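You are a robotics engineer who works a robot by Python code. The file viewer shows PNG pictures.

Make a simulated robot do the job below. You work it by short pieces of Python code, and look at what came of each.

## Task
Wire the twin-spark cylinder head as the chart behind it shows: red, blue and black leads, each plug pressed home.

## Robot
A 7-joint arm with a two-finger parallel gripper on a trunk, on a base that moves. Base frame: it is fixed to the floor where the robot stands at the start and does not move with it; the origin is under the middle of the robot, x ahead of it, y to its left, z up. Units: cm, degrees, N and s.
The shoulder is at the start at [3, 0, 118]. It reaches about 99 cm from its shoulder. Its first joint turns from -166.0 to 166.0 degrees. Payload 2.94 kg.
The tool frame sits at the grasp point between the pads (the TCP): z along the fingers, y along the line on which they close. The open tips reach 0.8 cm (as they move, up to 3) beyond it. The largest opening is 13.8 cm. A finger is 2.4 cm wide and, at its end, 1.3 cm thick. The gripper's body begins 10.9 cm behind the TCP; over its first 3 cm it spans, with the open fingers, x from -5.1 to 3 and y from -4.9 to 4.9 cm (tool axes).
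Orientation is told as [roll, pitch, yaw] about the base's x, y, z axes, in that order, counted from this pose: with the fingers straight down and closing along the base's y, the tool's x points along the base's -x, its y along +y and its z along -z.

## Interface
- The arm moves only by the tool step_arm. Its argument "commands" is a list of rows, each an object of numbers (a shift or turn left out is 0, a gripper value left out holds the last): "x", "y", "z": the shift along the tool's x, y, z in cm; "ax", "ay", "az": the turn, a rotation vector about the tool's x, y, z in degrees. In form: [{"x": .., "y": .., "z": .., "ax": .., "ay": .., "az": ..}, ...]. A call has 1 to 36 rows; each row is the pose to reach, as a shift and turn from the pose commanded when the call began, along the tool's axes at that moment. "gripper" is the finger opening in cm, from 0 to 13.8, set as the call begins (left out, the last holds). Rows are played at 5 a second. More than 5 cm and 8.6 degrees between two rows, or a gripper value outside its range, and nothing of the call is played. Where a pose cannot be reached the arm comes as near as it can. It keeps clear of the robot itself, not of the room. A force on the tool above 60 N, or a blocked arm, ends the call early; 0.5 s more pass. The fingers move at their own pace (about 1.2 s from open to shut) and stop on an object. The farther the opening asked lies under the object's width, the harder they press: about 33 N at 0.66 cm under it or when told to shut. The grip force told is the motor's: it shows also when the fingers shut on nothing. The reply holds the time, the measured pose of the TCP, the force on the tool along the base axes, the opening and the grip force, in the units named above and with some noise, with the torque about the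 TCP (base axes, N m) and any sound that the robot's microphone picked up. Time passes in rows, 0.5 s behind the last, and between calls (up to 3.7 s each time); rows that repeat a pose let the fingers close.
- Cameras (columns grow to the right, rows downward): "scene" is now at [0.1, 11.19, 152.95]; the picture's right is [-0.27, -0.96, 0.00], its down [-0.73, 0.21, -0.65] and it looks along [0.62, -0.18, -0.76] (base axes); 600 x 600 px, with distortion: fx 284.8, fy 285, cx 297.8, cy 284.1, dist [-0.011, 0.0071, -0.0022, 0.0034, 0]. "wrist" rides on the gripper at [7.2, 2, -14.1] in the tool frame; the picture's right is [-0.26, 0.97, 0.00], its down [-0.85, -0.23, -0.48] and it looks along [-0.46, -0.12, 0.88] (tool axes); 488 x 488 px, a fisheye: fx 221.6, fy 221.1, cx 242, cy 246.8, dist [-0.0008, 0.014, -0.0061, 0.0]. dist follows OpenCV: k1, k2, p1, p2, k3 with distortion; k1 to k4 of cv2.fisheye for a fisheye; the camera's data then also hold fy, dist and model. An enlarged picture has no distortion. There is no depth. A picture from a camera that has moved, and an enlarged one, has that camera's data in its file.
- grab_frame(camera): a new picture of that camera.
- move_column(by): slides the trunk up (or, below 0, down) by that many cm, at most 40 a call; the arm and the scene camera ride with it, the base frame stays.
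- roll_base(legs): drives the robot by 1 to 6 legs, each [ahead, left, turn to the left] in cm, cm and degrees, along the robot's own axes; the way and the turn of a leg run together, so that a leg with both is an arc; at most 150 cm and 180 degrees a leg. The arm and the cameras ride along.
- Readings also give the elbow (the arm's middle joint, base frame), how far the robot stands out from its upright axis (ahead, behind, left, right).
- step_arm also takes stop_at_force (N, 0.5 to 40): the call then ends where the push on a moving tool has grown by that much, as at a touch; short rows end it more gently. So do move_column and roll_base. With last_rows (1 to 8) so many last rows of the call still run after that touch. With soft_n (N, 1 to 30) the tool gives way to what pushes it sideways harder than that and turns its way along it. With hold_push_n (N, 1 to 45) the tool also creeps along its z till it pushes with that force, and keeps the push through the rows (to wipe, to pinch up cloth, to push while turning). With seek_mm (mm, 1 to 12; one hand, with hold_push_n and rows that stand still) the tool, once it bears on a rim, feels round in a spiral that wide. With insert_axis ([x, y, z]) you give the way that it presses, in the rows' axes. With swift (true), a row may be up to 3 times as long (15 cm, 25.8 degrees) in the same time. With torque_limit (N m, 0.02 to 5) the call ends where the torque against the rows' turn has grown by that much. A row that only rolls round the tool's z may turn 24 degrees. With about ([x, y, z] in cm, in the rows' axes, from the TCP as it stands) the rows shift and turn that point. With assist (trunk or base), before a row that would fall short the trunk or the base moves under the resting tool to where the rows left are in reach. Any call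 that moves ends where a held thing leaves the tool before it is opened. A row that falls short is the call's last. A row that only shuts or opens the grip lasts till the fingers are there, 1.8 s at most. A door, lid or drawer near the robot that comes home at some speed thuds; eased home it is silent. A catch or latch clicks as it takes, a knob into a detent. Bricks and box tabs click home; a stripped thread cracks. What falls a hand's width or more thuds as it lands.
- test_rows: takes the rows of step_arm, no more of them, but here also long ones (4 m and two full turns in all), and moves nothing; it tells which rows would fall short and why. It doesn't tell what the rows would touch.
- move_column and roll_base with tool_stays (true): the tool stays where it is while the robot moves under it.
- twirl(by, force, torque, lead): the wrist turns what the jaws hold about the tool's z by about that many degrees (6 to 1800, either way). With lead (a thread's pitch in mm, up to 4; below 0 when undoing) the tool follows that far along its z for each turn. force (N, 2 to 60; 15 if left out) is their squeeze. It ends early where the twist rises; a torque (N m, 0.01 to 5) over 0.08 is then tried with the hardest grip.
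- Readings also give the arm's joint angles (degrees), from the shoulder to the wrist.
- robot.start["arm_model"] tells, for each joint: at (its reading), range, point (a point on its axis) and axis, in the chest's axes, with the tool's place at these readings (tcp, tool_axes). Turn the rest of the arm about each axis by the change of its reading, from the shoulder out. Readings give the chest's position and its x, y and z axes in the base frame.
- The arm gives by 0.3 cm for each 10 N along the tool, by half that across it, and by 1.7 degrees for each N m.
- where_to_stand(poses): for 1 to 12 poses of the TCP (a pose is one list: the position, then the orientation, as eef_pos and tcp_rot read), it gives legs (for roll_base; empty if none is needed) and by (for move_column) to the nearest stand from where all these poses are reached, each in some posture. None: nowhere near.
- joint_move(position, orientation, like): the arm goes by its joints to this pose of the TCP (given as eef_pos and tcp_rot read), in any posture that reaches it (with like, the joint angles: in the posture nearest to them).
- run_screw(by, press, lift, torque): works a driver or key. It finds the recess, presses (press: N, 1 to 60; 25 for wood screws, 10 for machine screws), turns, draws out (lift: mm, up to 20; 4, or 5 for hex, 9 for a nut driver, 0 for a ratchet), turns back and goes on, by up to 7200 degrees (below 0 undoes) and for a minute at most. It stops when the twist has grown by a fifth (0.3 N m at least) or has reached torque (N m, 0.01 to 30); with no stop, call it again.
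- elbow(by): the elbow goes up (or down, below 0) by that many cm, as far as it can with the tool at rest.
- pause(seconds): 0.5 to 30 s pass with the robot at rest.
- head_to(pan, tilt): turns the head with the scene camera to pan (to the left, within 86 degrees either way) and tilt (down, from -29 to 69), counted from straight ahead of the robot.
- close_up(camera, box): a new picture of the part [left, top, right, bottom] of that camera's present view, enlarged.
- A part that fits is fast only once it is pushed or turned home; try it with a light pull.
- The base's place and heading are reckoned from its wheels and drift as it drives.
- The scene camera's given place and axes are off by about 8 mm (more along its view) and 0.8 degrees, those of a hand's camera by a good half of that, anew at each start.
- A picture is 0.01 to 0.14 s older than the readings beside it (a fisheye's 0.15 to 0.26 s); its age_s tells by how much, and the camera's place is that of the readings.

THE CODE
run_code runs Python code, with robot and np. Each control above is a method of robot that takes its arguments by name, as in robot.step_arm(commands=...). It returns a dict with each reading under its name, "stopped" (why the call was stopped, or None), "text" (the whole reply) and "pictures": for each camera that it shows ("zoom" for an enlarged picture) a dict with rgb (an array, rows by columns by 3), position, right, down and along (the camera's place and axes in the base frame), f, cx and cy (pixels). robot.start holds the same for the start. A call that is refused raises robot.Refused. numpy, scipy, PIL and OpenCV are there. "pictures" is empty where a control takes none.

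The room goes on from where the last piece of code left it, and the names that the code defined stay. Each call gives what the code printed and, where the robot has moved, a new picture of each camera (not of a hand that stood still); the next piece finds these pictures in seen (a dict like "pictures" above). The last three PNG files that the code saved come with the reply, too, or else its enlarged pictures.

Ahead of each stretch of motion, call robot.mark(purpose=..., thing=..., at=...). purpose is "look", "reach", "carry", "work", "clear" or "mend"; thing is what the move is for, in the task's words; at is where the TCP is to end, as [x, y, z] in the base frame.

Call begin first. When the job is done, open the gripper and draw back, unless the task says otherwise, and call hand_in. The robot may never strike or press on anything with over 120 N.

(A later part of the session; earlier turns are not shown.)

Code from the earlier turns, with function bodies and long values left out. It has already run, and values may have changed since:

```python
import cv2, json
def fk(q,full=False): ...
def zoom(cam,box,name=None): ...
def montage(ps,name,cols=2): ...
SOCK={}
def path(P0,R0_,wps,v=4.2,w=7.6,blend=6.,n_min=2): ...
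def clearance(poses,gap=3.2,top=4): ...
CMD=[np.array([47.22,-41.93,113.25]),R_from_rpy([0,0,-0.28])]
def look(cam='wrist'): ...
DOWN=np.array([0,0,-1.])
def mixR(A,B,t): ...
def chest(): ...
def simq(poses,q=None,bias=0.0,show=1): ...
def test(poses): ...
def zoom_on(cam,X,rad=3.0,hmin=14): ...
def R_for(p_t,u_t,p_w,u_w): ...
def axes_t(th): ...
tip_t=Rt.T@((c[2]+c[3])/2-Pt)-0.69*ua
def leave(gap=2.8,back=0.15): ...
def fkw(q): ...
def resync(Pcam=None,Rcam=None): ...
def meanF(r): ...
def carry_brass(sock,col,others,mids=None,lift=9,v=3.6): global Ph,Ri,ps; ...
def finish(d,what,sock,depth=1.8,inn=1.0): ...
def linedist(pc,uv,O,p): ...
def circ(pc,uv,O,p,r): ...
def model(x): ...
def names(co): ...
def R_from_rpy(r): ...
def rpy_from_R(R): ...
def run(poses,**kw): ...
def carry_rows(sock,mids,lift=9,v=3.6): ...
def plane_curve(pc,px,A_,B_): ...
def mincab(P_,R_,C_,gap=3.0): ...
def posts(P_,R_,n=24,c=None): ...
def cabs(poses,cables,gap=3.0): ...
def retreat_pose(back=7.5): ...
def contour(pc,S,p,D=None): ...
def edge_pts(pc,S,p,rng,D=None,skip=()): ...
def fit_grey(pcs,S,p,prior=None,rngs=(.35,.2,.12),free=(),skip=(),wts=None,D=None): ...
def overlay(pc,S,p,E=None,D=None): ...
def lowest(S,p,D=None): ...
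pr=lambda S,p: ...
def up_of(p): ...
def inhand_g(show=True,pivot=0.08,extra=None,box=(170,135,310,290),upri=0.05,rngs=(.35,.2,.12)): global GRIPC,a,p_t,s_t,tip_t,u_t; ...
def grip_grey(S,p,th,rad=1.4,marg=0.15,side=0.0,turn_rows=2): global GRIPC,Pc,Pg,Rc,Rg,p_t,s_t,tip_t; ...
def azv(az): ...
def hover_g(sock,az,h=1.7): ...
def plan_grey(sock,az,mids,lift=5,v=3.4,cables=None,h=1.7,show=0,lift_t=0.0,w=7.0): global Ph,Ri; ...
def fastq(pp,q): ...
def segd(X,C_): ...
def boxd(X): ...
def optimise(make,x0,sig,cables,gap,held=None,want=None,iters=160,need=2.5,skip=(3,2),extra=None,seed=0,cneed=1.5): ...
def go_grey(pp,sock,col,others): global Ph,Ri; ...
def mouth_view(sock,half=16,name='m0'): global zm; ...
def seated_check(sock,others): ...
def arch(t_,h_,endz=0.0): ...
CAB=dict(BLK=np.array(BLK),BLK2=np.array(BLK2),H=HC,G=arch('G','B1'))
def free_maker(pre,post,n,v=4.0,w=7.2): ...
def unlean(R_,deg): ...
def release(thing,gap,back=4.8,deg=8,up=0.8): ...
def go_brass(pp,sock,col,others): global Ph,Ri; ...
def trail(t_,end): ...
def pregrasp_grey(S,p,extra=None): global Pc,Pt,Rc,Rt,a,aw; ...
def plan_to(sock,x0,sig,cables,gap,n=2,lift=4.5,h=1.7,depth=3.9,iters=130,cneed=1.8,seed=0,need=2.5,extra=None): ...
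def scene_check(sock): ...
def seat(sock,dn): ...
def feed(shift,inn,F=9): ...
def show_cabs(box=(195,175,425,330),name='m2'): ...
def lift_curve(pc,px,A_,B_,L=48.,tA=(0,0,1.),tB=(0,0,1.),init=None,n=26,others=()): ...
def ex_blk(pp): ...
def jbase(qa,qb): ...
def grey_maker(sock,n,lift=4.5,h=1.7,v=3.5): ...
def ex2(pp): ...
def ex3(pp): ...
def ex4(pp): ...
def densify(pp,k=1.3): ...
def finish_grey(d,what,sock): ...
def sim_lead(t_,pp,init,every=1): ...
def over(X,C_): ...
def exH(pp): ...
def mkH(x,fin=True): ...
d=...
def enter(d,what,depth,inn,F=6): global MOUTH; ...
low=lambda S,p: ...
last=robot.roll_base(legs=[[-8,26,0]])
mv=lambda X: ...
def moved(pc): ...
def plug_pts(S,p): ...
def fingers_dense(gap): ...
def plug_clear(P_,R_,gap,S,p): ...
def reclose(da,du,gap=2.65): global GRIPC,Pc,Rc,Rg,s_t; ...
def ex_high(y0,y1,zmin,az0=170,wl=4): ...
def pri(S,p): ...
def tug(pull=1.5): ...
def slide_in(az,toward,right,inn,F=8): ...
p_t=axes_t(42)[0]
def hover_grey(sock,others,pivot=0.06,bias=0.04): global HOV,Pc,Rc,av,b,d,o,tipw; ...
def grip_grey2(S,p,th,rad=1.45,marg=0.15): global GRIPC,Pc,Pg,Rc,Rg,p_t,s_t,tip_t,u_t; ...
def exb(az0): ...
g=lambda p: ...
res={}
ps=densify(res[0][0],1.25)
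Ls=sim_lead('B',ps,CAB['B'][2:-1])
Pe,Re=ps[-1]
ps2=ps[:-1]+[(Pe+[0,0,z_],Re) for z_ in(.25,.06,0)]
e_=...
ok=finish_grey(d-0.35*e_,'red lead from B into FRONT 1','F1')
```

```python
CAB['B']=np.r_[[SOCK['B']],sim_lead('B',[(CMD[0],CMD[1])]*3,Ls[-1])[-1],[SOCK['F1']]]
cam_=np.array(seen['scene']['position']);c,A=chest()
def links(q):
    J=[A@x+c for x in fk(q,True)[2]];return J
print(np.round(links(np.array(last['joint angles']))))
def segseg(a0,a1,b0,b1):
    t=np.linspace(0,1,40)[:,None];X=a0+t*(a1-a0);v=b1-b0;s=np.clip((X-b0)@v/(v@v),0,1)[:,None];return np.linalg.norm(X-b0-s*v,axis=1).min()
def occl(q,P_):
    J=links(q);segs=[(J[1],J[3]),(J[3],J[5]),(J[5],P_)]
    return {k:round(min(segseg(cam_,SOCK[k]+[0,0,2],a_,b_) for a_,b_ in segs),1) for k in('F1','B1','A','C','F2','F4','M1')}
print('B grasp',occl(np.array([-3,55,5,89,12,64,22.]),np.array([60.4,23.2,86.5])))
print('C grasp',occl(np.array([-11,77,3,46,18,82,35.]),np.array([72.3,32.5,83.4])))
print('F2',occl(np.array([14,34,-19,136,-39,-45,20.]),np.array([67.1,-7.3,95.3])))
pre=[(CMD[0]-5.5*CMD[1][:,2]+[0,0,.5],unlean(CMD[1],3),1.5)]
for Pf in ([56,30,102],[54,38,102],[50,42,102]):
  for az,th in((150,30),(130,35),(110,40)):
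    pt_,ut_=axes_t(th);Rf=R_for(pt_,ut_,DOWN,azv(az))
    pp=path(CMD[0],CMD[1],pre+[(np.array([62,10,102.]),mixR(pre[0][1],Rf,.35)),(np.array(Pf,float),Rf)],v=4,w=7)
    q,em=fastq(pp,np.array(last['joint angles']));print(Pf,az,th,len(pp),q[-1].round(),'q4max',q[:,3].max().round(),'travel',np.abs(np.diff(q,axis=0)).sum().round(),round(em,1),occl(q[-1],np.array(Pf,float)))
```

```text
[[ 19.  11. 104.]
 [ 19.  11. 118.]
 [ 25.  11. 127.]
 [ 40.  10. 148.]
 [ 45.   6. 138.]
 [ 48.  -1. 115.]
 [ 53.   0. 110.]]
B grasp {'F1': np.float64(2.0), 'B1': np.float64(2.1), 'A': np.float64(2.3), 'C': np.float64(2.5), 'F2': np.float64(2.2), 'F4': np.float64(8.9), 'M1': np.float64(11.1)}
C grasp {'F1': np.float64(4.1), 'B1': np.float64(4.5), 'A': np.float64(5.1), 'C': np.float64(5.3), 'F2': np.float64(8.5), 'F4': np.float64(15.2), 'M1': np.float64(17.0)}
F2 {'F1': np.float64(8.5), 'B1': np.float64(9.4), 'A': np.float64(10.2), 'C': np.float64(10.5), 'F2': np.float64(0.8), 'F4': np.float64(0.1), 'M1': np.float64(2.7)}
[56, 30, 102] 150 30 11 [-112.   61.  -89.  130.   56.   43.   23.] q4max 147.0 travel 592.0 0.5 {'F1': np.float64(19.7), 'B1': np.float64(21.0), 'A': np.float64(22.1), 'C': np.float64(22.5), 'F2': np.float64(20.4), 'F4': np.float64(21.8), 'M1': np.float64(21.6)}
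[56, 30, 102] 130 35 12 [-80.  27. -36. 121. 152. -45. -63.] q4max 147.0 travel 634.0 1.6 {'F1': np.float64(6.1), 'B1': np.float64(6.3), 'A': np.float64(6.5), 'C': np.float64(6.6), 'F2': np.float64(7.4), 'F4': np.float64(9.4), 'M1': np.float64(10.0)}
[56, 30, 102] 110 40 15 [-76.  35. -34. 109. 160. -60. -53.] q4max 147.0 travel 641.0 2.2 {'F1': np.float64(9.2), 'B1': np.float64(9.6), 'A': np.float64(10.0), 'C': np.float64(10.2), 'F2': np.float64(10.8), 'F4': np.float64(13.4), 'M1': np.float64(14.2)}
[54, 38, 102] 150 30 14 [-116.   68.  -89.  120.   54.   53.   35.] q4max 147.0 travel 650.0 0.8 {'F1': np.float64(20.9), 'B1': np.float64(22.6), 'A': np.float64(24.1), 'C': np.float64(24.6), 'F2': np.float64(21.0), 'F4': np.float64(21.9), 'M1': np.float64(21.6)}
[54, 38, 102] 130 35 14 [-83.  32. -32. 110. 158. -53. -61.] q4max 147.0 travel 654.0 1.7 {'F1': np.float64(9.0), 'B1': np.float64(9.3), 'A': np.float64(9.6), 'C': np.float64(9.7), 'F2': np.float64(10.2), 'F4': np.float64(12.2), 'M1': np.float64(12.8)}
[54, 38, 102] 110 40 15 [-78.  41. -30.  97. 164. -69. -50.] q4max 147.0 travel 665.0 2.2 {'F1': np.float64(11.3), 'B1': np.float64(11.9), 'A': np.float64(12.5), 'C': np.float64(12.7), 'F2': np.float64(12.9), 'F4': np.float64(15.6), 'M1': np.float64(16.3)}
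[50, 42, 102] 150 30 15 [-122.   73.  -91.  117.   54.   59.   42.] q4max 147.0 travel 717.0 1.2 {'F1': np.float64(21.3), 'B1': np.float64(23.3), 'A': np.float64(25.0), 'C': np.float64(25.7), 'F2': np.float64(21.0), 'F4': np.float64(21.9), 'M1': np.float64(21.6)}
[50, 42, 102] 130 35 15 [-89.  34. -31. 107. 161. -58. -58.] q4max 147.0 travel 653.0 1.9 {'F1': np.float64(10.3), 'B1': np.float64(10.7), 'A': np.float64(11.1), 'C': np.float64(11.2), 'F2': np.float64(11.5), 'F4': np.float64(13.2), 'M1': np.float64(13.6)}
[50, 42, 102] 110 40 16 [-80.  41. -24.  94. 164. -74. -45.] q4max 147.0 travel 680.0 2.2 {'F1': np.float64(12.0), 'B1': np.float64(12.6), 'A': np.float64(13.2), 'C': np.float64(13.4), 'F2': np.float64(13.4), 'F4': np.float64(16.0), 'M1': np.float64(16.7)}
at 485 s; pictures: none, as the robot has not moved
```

```python
best=[]
for Pf in ([60,36,102],[58,42,102],[62,44,100]):
  for az,th in((180,0),(150,5),(130,15),(205,0)):
    pt_,ut_=axes_t(th);Rf=R_for(pt_,ut_,DOWN,azv(az))
    for fr in(.5,.7):
        pp=path(CMD[0],CMD[1],pre+[(np.array([61,13,102.]),mixR(pre[0][1],Rf,fr)),(np.array(Pf,float),Rf)],v=4,w=7)
        q,em=fastq(pp,np.array(last['joint angles']));oc=occl(q[-1],np.array(Pf,float))
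        print(Pf,az,th,fr,len(pp),q[-1].round(),'q4max',q[:,3].max().round(),'travel',np.abs(np.diff(q,axis=0)).sum().round(),round(em,1),min(oc.values()))
```

```text
[60, 36, 102] 180 0 0.5 13 [ -81.   48.  -70.  105. -130.  -66.  172.] q4max 143.0 travel 620.0 0.5 12.6
[60, 36, 102] 180 0 0.7 14 [ -81.   48.  -70.  105. -130.  -66.  172.] q4max 143.0 travel 609.0 0.5 12.6
[60, 36, 102] 150 5 0.5 13 [ -84.   93. -110.  107.  -93. -105.  172.] q4max 144.0 travel 777.0 5.3 20.3
[60, 36, 102] 150 5 0.7 15 [ -84.   94. -110.  107.  -93. -106.  172.] q4max 144.0 travel 786.0 5.3 20.3
[60, 36, 102] 130 15 0.5 14 [-81.  37. -55. 106.  19.  50.  71.] q4max 146.0 travel 464.0 0.0 9.8
[60, 36, 102] 130 15 0.7 16 [-68.  30. -36. 106.   3.  48.  85.] q4max 145.0 travel 400.0 0.0 6.0
[60, 36, 102] 205 0 0.5 13 [ -55.   28.  -30.  105. -163.  -52.  172.] q4max 143.0 travel 485.0 0.1 3.7
[60, 36, 102] 205 0 0.7 14 [ -55.   28.  -30.  105. -163.  -52.  172.] q4max 143.0 travel 474.0 0.1 3.7
[58, 42, 102] 180 0 0.5 14 [ -89.   61.  -82.  101. -118.  -78.  172.] q4max 143.0 travel 680.0 0.7 16.9
[58, 42, 102] 180 0 0.7 16 [ -89.   61.  -82.  101. -118.  -78.  172.] q4max 143.0 travel 671.0 0.6 16.9
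[58, 42, 102] 150 5 0.5 15 [ -88.   95. -112.  102.  -91. -107.  172.] q4max 144.0 travel 800.0 8.6 20.7
[58, 42, 102] 150 5 0.7 16 [ -88.   96. -112.  102.  -90. -108.  172.] q4max 144.0 travel 783.0 8.6 20.7
[58, 42, 102] 130 15 0.5 16 [-86.  41. -54. 100.  21.  54.  77.] q4max 146.0 travel 493.0 0.0 11.7
[58, 42, 102] 130 15 0.7 18 [-73.  33. -34. 100.   4.  52.  90.] q4max 145.0 travel 428.0 0.0 7.9
[58, 42, 102] 205 0 0.5 15 [ -70.   34.  -42.  101. -153.  -56.  172.] q4max 143.0 travel 532.0 0.3 7.6
[58, 42, 102] 205 0 0.7 16 [ -70.   34.  -42.  101. -153.  -56.  172.] q4max 143.0 travel 520.0 0.3 7.6
[62, 44, 100] 180 0 0.5 15 [ -83.   68.  -81.   91. -112.  -81.  172.] q4max 143.0 travel 699.0 1.0 17.3
[62, 44, 100] 180 0 0.7 16 [ -83.   68.  -81.   91. -112.  -81.  172.] q4max 143.0 travel 689.0 1.0 17.3
[62, 44, 100] 150 5 0.5 16 [ -84.   92. -106.   93.  -90. -101.  172.] q4max 144.0 travel 818.0 10.2 20.2
[62, 44, 100] 150 5 0.7 17 [ -84.   93. -106.   93.  -90. -102.  172.] q4max 144.0 travel 789.0 10.2 20.3
[62, 44, 100] 130 15 0.5 16 [-78.  47. -49.  91.  23.  56.  76.] q4max 146.0 travel 505.0 0.0 12.6
[62, 44, 100] 130 15 0.7 18 [-67.  40. -32.  91.   6.  53.  88.] q4max 145.0 travel 440.0 0.0 9.5
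[62, 44, 100] 205 0 0.5 15 [ -63.   41.  -37.   91. -152.  -57.  172.] q4max 143.0 travel 540.0 0.2 8.8
[62, 44, 100] 205 0 0.7 16 [ -63.   41.  -37.   91. -152.  -57.  172.] q4max 143.0 travel 534.0 0.3 8.8
at 485 s; pictures: none, as the robot has not moved
```

```python
C_=dict(CAB)
pt_,ut_=axes_t(43);Rf=R_for(pt_,ut_,DOWN,azv(184));Pf=np.array([56,-13,117.])
post=[(Pf,Rf)]
pre=[(CMD[0]-5.5*CMD[1][:,2]+[0,0,.5],unlean(CMD[1],3),2.0)]
pp,xx=optimise(free_maker(pre,post,1),[60.5,-2,106,.5,0,-5],[1,1.5,1.5,.1,3,4],C_,2.85,iters=150,skip=(3,0),seed=1,cneed=3.2,need=3.3)
pp=densify(pp,1.2);qs=simq(pp,show=1);print(clearance(pp[2:],2.85),cabs(pp[2:],C_,2.85),cabs(pp[-1:],C_,8))
```

```text
cost 653 rows 10 margins [146.  79. 112.   4.  37.  70.  86.] max step 13.0 q2 min -5.0 end q [  18.   -5.  -35.  129. -127.  -42.   86.] box 7.7 cable 3.2
[61.22, -6.36, 104.55, 0.47, 10.41, -2.91]
0 [66.  2. 97.] [  1.  27. -24. 140. -50. -39.  29.] 0.0 elbow [ 38.  10. 149.]
1 [65.  2. 99.] [  2.  22. -25. 142. -56. -36.  32.] 0.0 elbow [ 36.   9. 150.]
2 [ 63.   0. 100.] [  5.  17. -25. 143. -65. -35.  38.] 0.0 elbow [ 33.   9. 152.]
3 [ 62.  -2. 102.] [ 10.  15. -26. 141. -76. -37.  46.] 0.0 elbow [ 31.   8. 152.]
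4 [ 62.  -4. 104.] [ 15.  15. -28. 139. -85. -42.  52.] 0.0 elbow [ 31.   7. 152.]
5 [ 61.  -6. 106.] [ 17.  14. -30. 137. -92. -45.  57.] 0.0 elbow [ 30.   6. 152.]
6 [ 60.  -8. 108.] [ 18.  10. -32. 136. -99. -45.  63.] 0.0 elbow [ 27.   7. 153.]
7 [ 59. -10. 111.] [  17.    5.  -34.  134. -107.  -43.   69.] 0.0 elbow [ 24.   8. 154.]
8 [ 58. -11. 113.] [  17.    1.  -35.  133. -115.  -42.   76.] 0.0 elbow [ 22.   8. 154.]
9 [ 57. -12. 115.] [  17.   -2.  -35.  131. -121.  -42.   81.] 0.0 elbow [ 20.   9. 154.]
10 [ 56. -13. 116.] [  18.   -4.  -35.  130. -125.  -42.   84.] 0.0 elbow [ 19.   9. 154.]
11 [ 56. -13. 117.] [  18.   -5.  -35.  129. -127.  -42.   86.] 0.0 elbow [ 18.  10. 154.]
[((4.8, 0), ('finger', 'head')), ((8.3, 0), ('finger', 'block')), ((9.1, 0), ('finger', 'studs')), ((16.5, 0), ('finger', 'coilL'))] {'BLK': (16.0, 3), 'BLK2': (25.0, 2), 'H': (15.4, 4), 'G': (9.7, 0), 'F': (11.3, 2), 'E': (21.3, 7), 'A': (6.2, 4), 'C': (3.9, 2), 'D': (14.9, 5), 'B': (0.4, 0)} {'BLK': (22.2, 0), 'BLK2': (31.4, 0), 'H': (17.3, 0), 'G': (19.7, 0), 'F': (18.0, 0), 'E': (19.7, 0), 'A': (12.7, 0), 'C': (13.0, 0), 'D': (16.1, 0), 'B': (14.0, 0)}
at 485 s; pictures: none, as the robot has not moved
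```

```python
Pf=np.array([59,-15,115.]);post=[(Pf,Rf)]
pre=[(CMD[0]-6.8*CMD[1][:,2]+[0,0,.5],unlean(CMD[1],6),1.8)]
pp,xx=optimise(free_maker(pre,post,1),[60.5,-5,105,.5,5,-3],[1,1.5,1.5,.1,3,4],C_,2.85,iters=150,skip=(3,0),seed=1,cneed=3.2,need=3.3)
pp=densify(pp,1.25);qs=simq(pp,show=1);print([cabs([x],{'B':C_['B']},2.85)['B'][0] for x in pp]);print(cabs(pp[2:],C_,2.85))
```

```text
cost 506 rows 10 margins [146.  87. 111.   5.  45.  71.  93.] max step 14.0 q2 min 3.0 end q [  17.    3.  -36.  126. -119.  -43.   79.] box 6.4 cable 3.2
[61.35, -7.57, 102.06, 0.34, 7.46, -3.36]
0 [66.  2. 97.] [  1.  26. -24. 140. -51. -39.  29.] 0.0 elbow [ 38.  10. 149.]
1 [64.  2. 99.] [  2.  21. -24. 142. -58. -33.  34.] 0.0 elbow [ 35.   9. 151.]
2 [ 63.   1. 100.] [  4.  16. -24. 142. -68. -30.  42.] 0.0 elbow [ 32.   9. 152.]
3 [ 62.  -1. 102.] [  9.  14. -25. 141. -78. -33.  48.] 0.0 elbow [ 31.   8. 152.]
4 [ 62.  -5. 102.] [ 14.  17. -28. 139. -83. -39.  50.] 0.0 elbow [ 32.   7. 152.]
5 [ 61.  -7. 103.] [ 17.  18. -29. 136. -88. -44.  53.] 0.0 elbow [ 32.   6. 151.]
6 [ 61.  -9. 105.] [ 18.  15. -31. 134. -95. -44.  58.] 0.0 elbow [ 30.   6. 152.]
7 [ 60. -11. 108.] [  18.   11.  -33.  132. -102.  -43.   64.] 0.0 elbow [ 28.   6. 153.]
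8 [ 60. -13. 111.] [  18.    8.  -34.  130. -108.  -43.   70.] 0.0 elbow [ 26.   7. 153.]
9 [ 59. -14. 113.] [  17.    6.  -35.  128. -114.  -43.   74.] 0.0 elbow [ 25.   7. 154.]
10 [ 59. -15. 114.] [  17.    4.  -36.  126. -117.  -43.   78.] 0.0 elbow [ 24.   8. 154.]
11 [ 59. -15. 115.] [  17.    3.  -36.  126. -119.  -43.   79.] 0.0 elbow [ 23.   8. 154.]
[0.2, 0.2, 0.5, 2.5, 4.9, 7.4, 9.5, 11.3, 12.9, 14.3, 15.3, 15.8]
{'BLK': (14.6, 4), 'BLK2': (24.3, 3), 'H': (13.5, 6), 'G': (10.1, 0), 'F': (11.2, 3), 'E': (17.7, 9), 'A': (5.4, 4), 'C': (3.6, 3), 'D': (12.3, 6), 'B': (0.5, 0)}
at 485 s; pictures: none, as the robot has not moved
```

```python
robot.mark(purpose='clear',thing='red lead from B in FRONT 1',at=[float(x) for x in Pf])
leave(2.85,float(np.clip(-last['wrist_force'][2]/19,0,.5)));resync()
pre=[(CMD[0]-6.8*CMD[1][:,2]+[0,0,.5],unlean(CMD[1],6),1.8)]
pp=densify(free_maker(pre,post,1)(xx),1.25)
print(cabs(pp[2:],C_,6.5),clearance(pp,6.5))
if test(pp):
    r=run(pp,gripper=6.5)
```

```text
t 485.2 P [66.88, 2.12, 95.49] rpy [1.9, -44.3, 6.1] F [-0.1, -0.1, -0.2] gap 2.81 0.0 q [  1.  30. -24. 139. -48. -41.  27.] err [ 0.08  0.02 -0.16] 0.26 chest [16.23, 11.2, 118.2]
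  > joints allow a turn about the tool's z of: [310.0, -270.0]
{'BLK': (13.6, 4), 'BLK2': (23.7, 3), 'H': (12.6, 5), 'G': (10.4, 0), 'F': (10.8, 2), 'E': (16.4, 9), 'A': (4.8, 4), 'C': (2.9, 2), 'D': (11.3, 6), 'B': (1.3, 0)} [((1.0, 0), ('finger', 'head')), ((4.5, 0), ('finger', 'block')), ((5.2, 0), ('finger', 'studs')), ((12.3, 0), ('finger', 'coilL'))]
TEST: every row is in reach
t 488.0 P [58.98, -15.07, 114.99] rpy [0.2, -42.9, 4.1] F [-0.6, 0.1, 0.5] gap 6.56 0.1 q [  18.    4.  -35.  125. -119.  -44.   80.] err [-0.02 -0.07 -0.01] 0.3 chest [16.22, 11.2, 118.19]
  > joints allow a turn about the tool's z of: [90.0, -250.0]
at 488 s; pictures: scene, wrist
```

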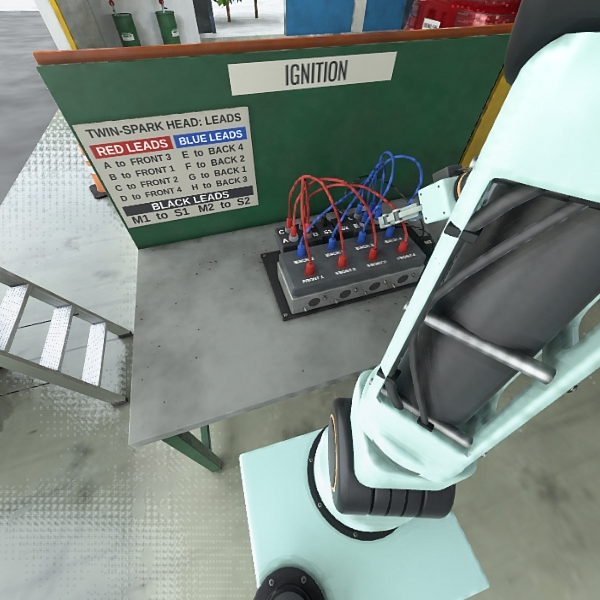

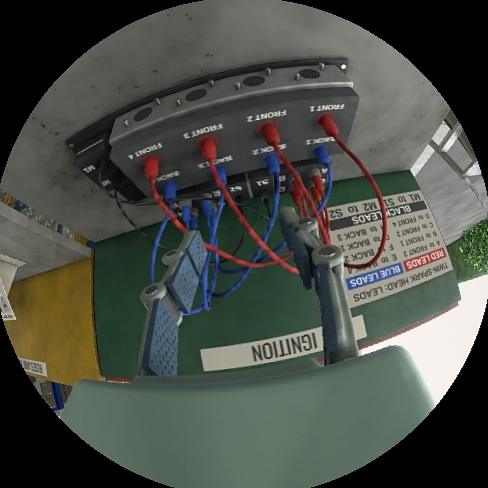

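```python
look();look('scene')
up=lambda p:np.ascontiguousarray(np.asarray(p['rgb'])[::-1,::-1])
z1=zoom('scene',[268,145,438,315]);z2=zoom('scene',[70,90,270,250]);z3=zoom('scene',[272,205,332,265]);z4=zoom('scene',[345,185,415,255])
montage([z1,z2,z3,z4],'m0')
w1=zoom('wrist',[230,95,370,235]);w2=zoom('wrist',[120,115,260,255]);w3=zoom('wrist',[65,130,155,220]);w4=zoom('wrist',[215,150,335,240])
gm=lambda im:np.clip(255*(im/255.)**0.7,0,255).astype(np.uint8)
montage([gm(up(w)) for w in(w1,w2,w3,w4)],'m1')
```

```text
at 488 s; pictures: m0.png, m1.png
```

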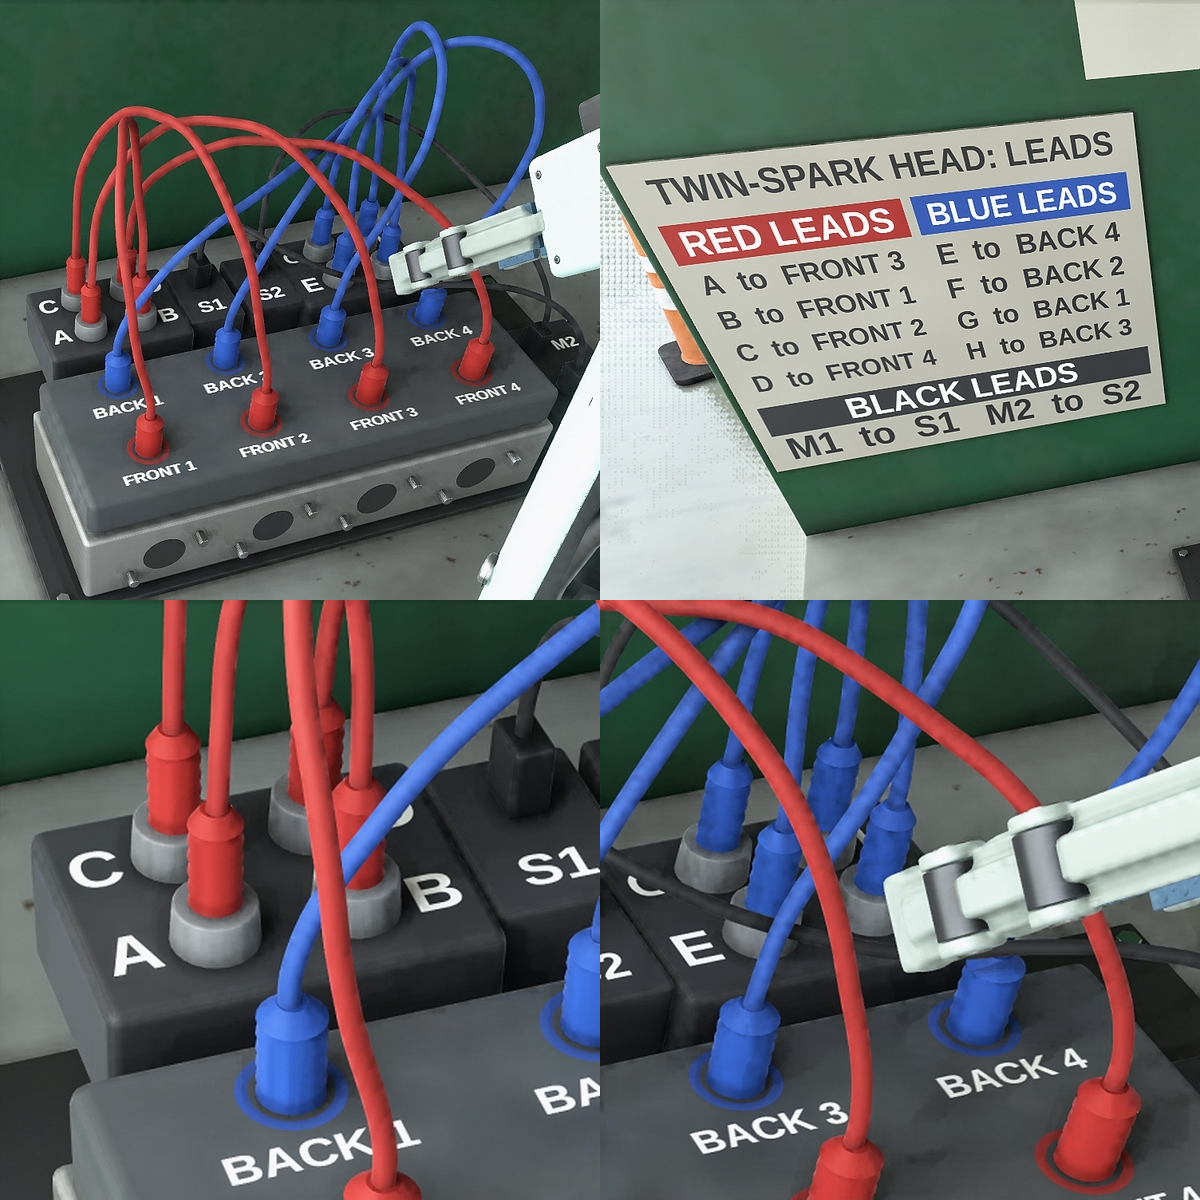

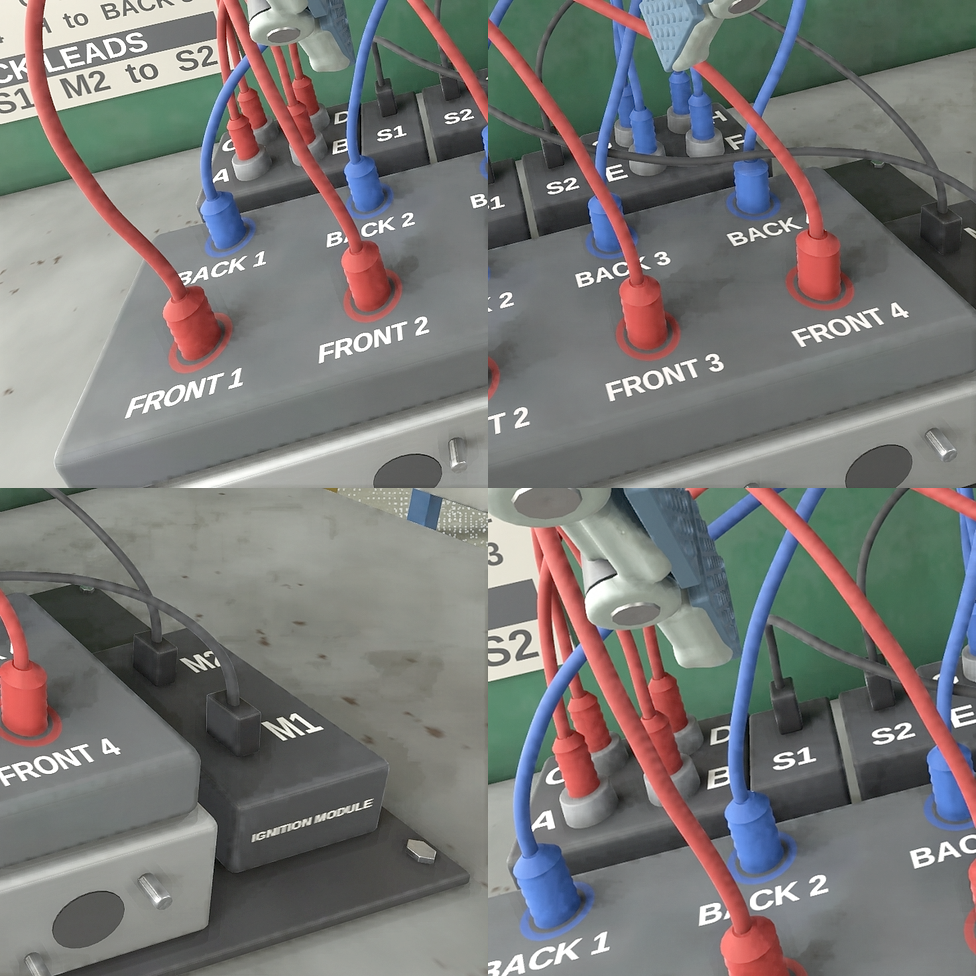

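```python
ims=[]
for k,cam in [('F1','wrist'),('F2','wrist'),('F3','wrist'),('F4','wrist'),('B1','wrist'),('B2','wrist'),('B3','scene'),('B4','wrist'),('A','wrist'),('B','wrist'),('C','scene'),('D','wrist'),('E','wrist'),('F','wrist'),('G','scene'),('H','wrist'),('S1','wrist'),('S2','wrist'),('M1','wrist'),('M2','wrist')]:
    z=zoom_on(cam,SOCK[k]+[0,0,1.3],2.8,hmin=9);im=gm(np.asarray(z['rgb']))
    if cam=='wrist':im=im[::-1,::-1]
    im=cv2.resize(np.ascontiguousarray(im),(260,260),interpolation=cv2.INTER_AREA);cv2.putText(im,k,(4,20),0,.7,(255,255,0),2);ims.append(im)
montage(ims,'m0',5)
montage([gm(np.asarray(zoom('scene',[335,145,430,240])['rgb'])),gm(up(zoom('wrist',[135,175,290,330])))],'m1')
```

```text
at 488 s; pictures: m0.png, m1.png
```

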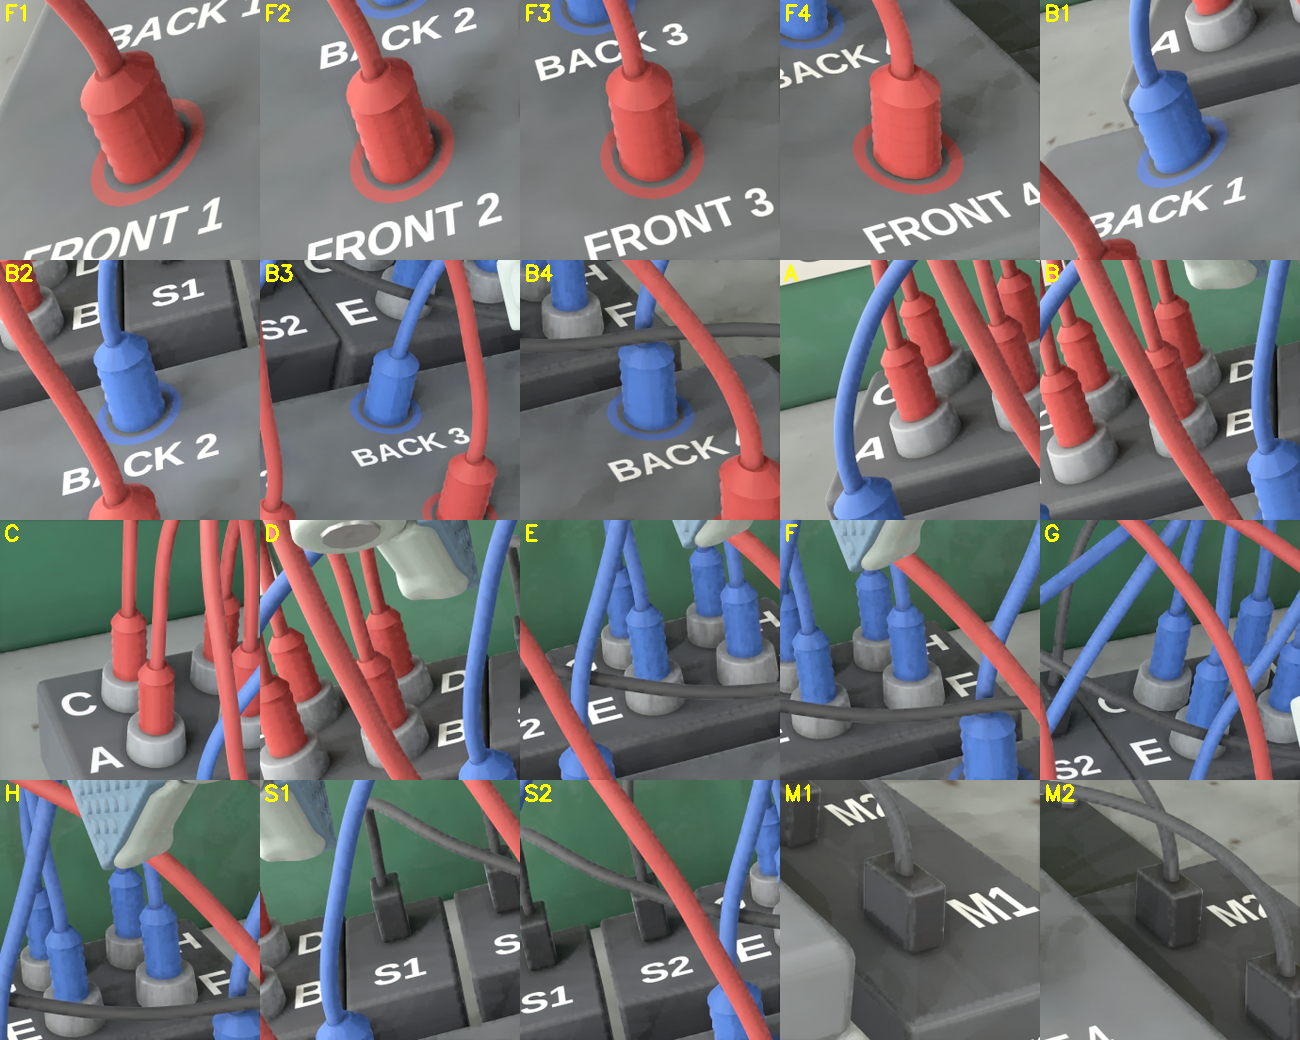

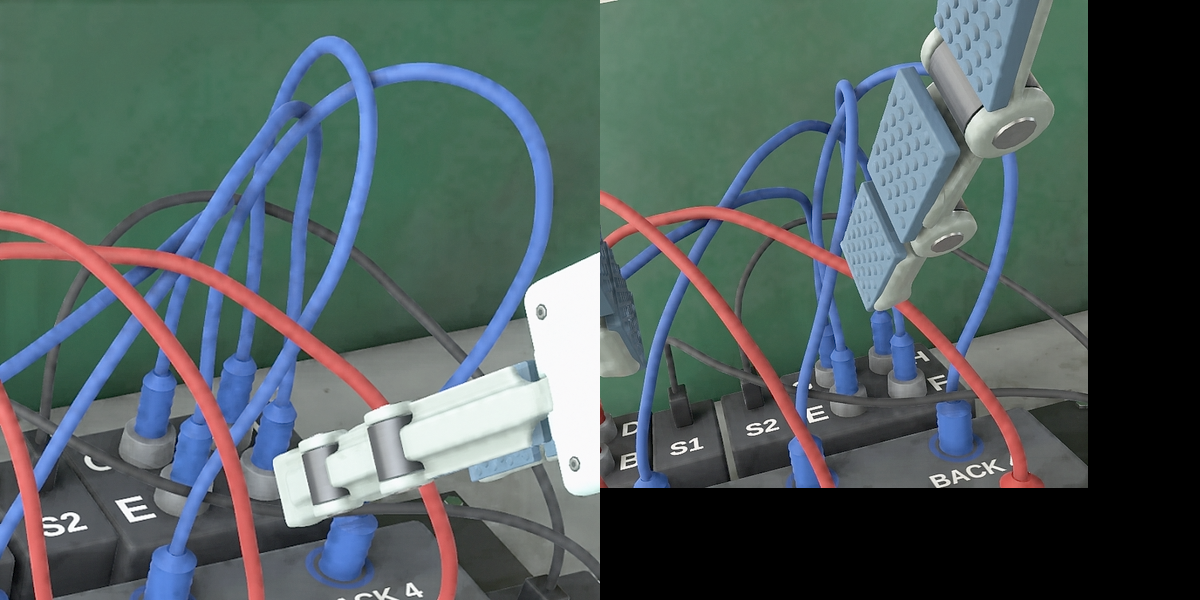

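Request:
hand_in()

```text
Handed in.
```

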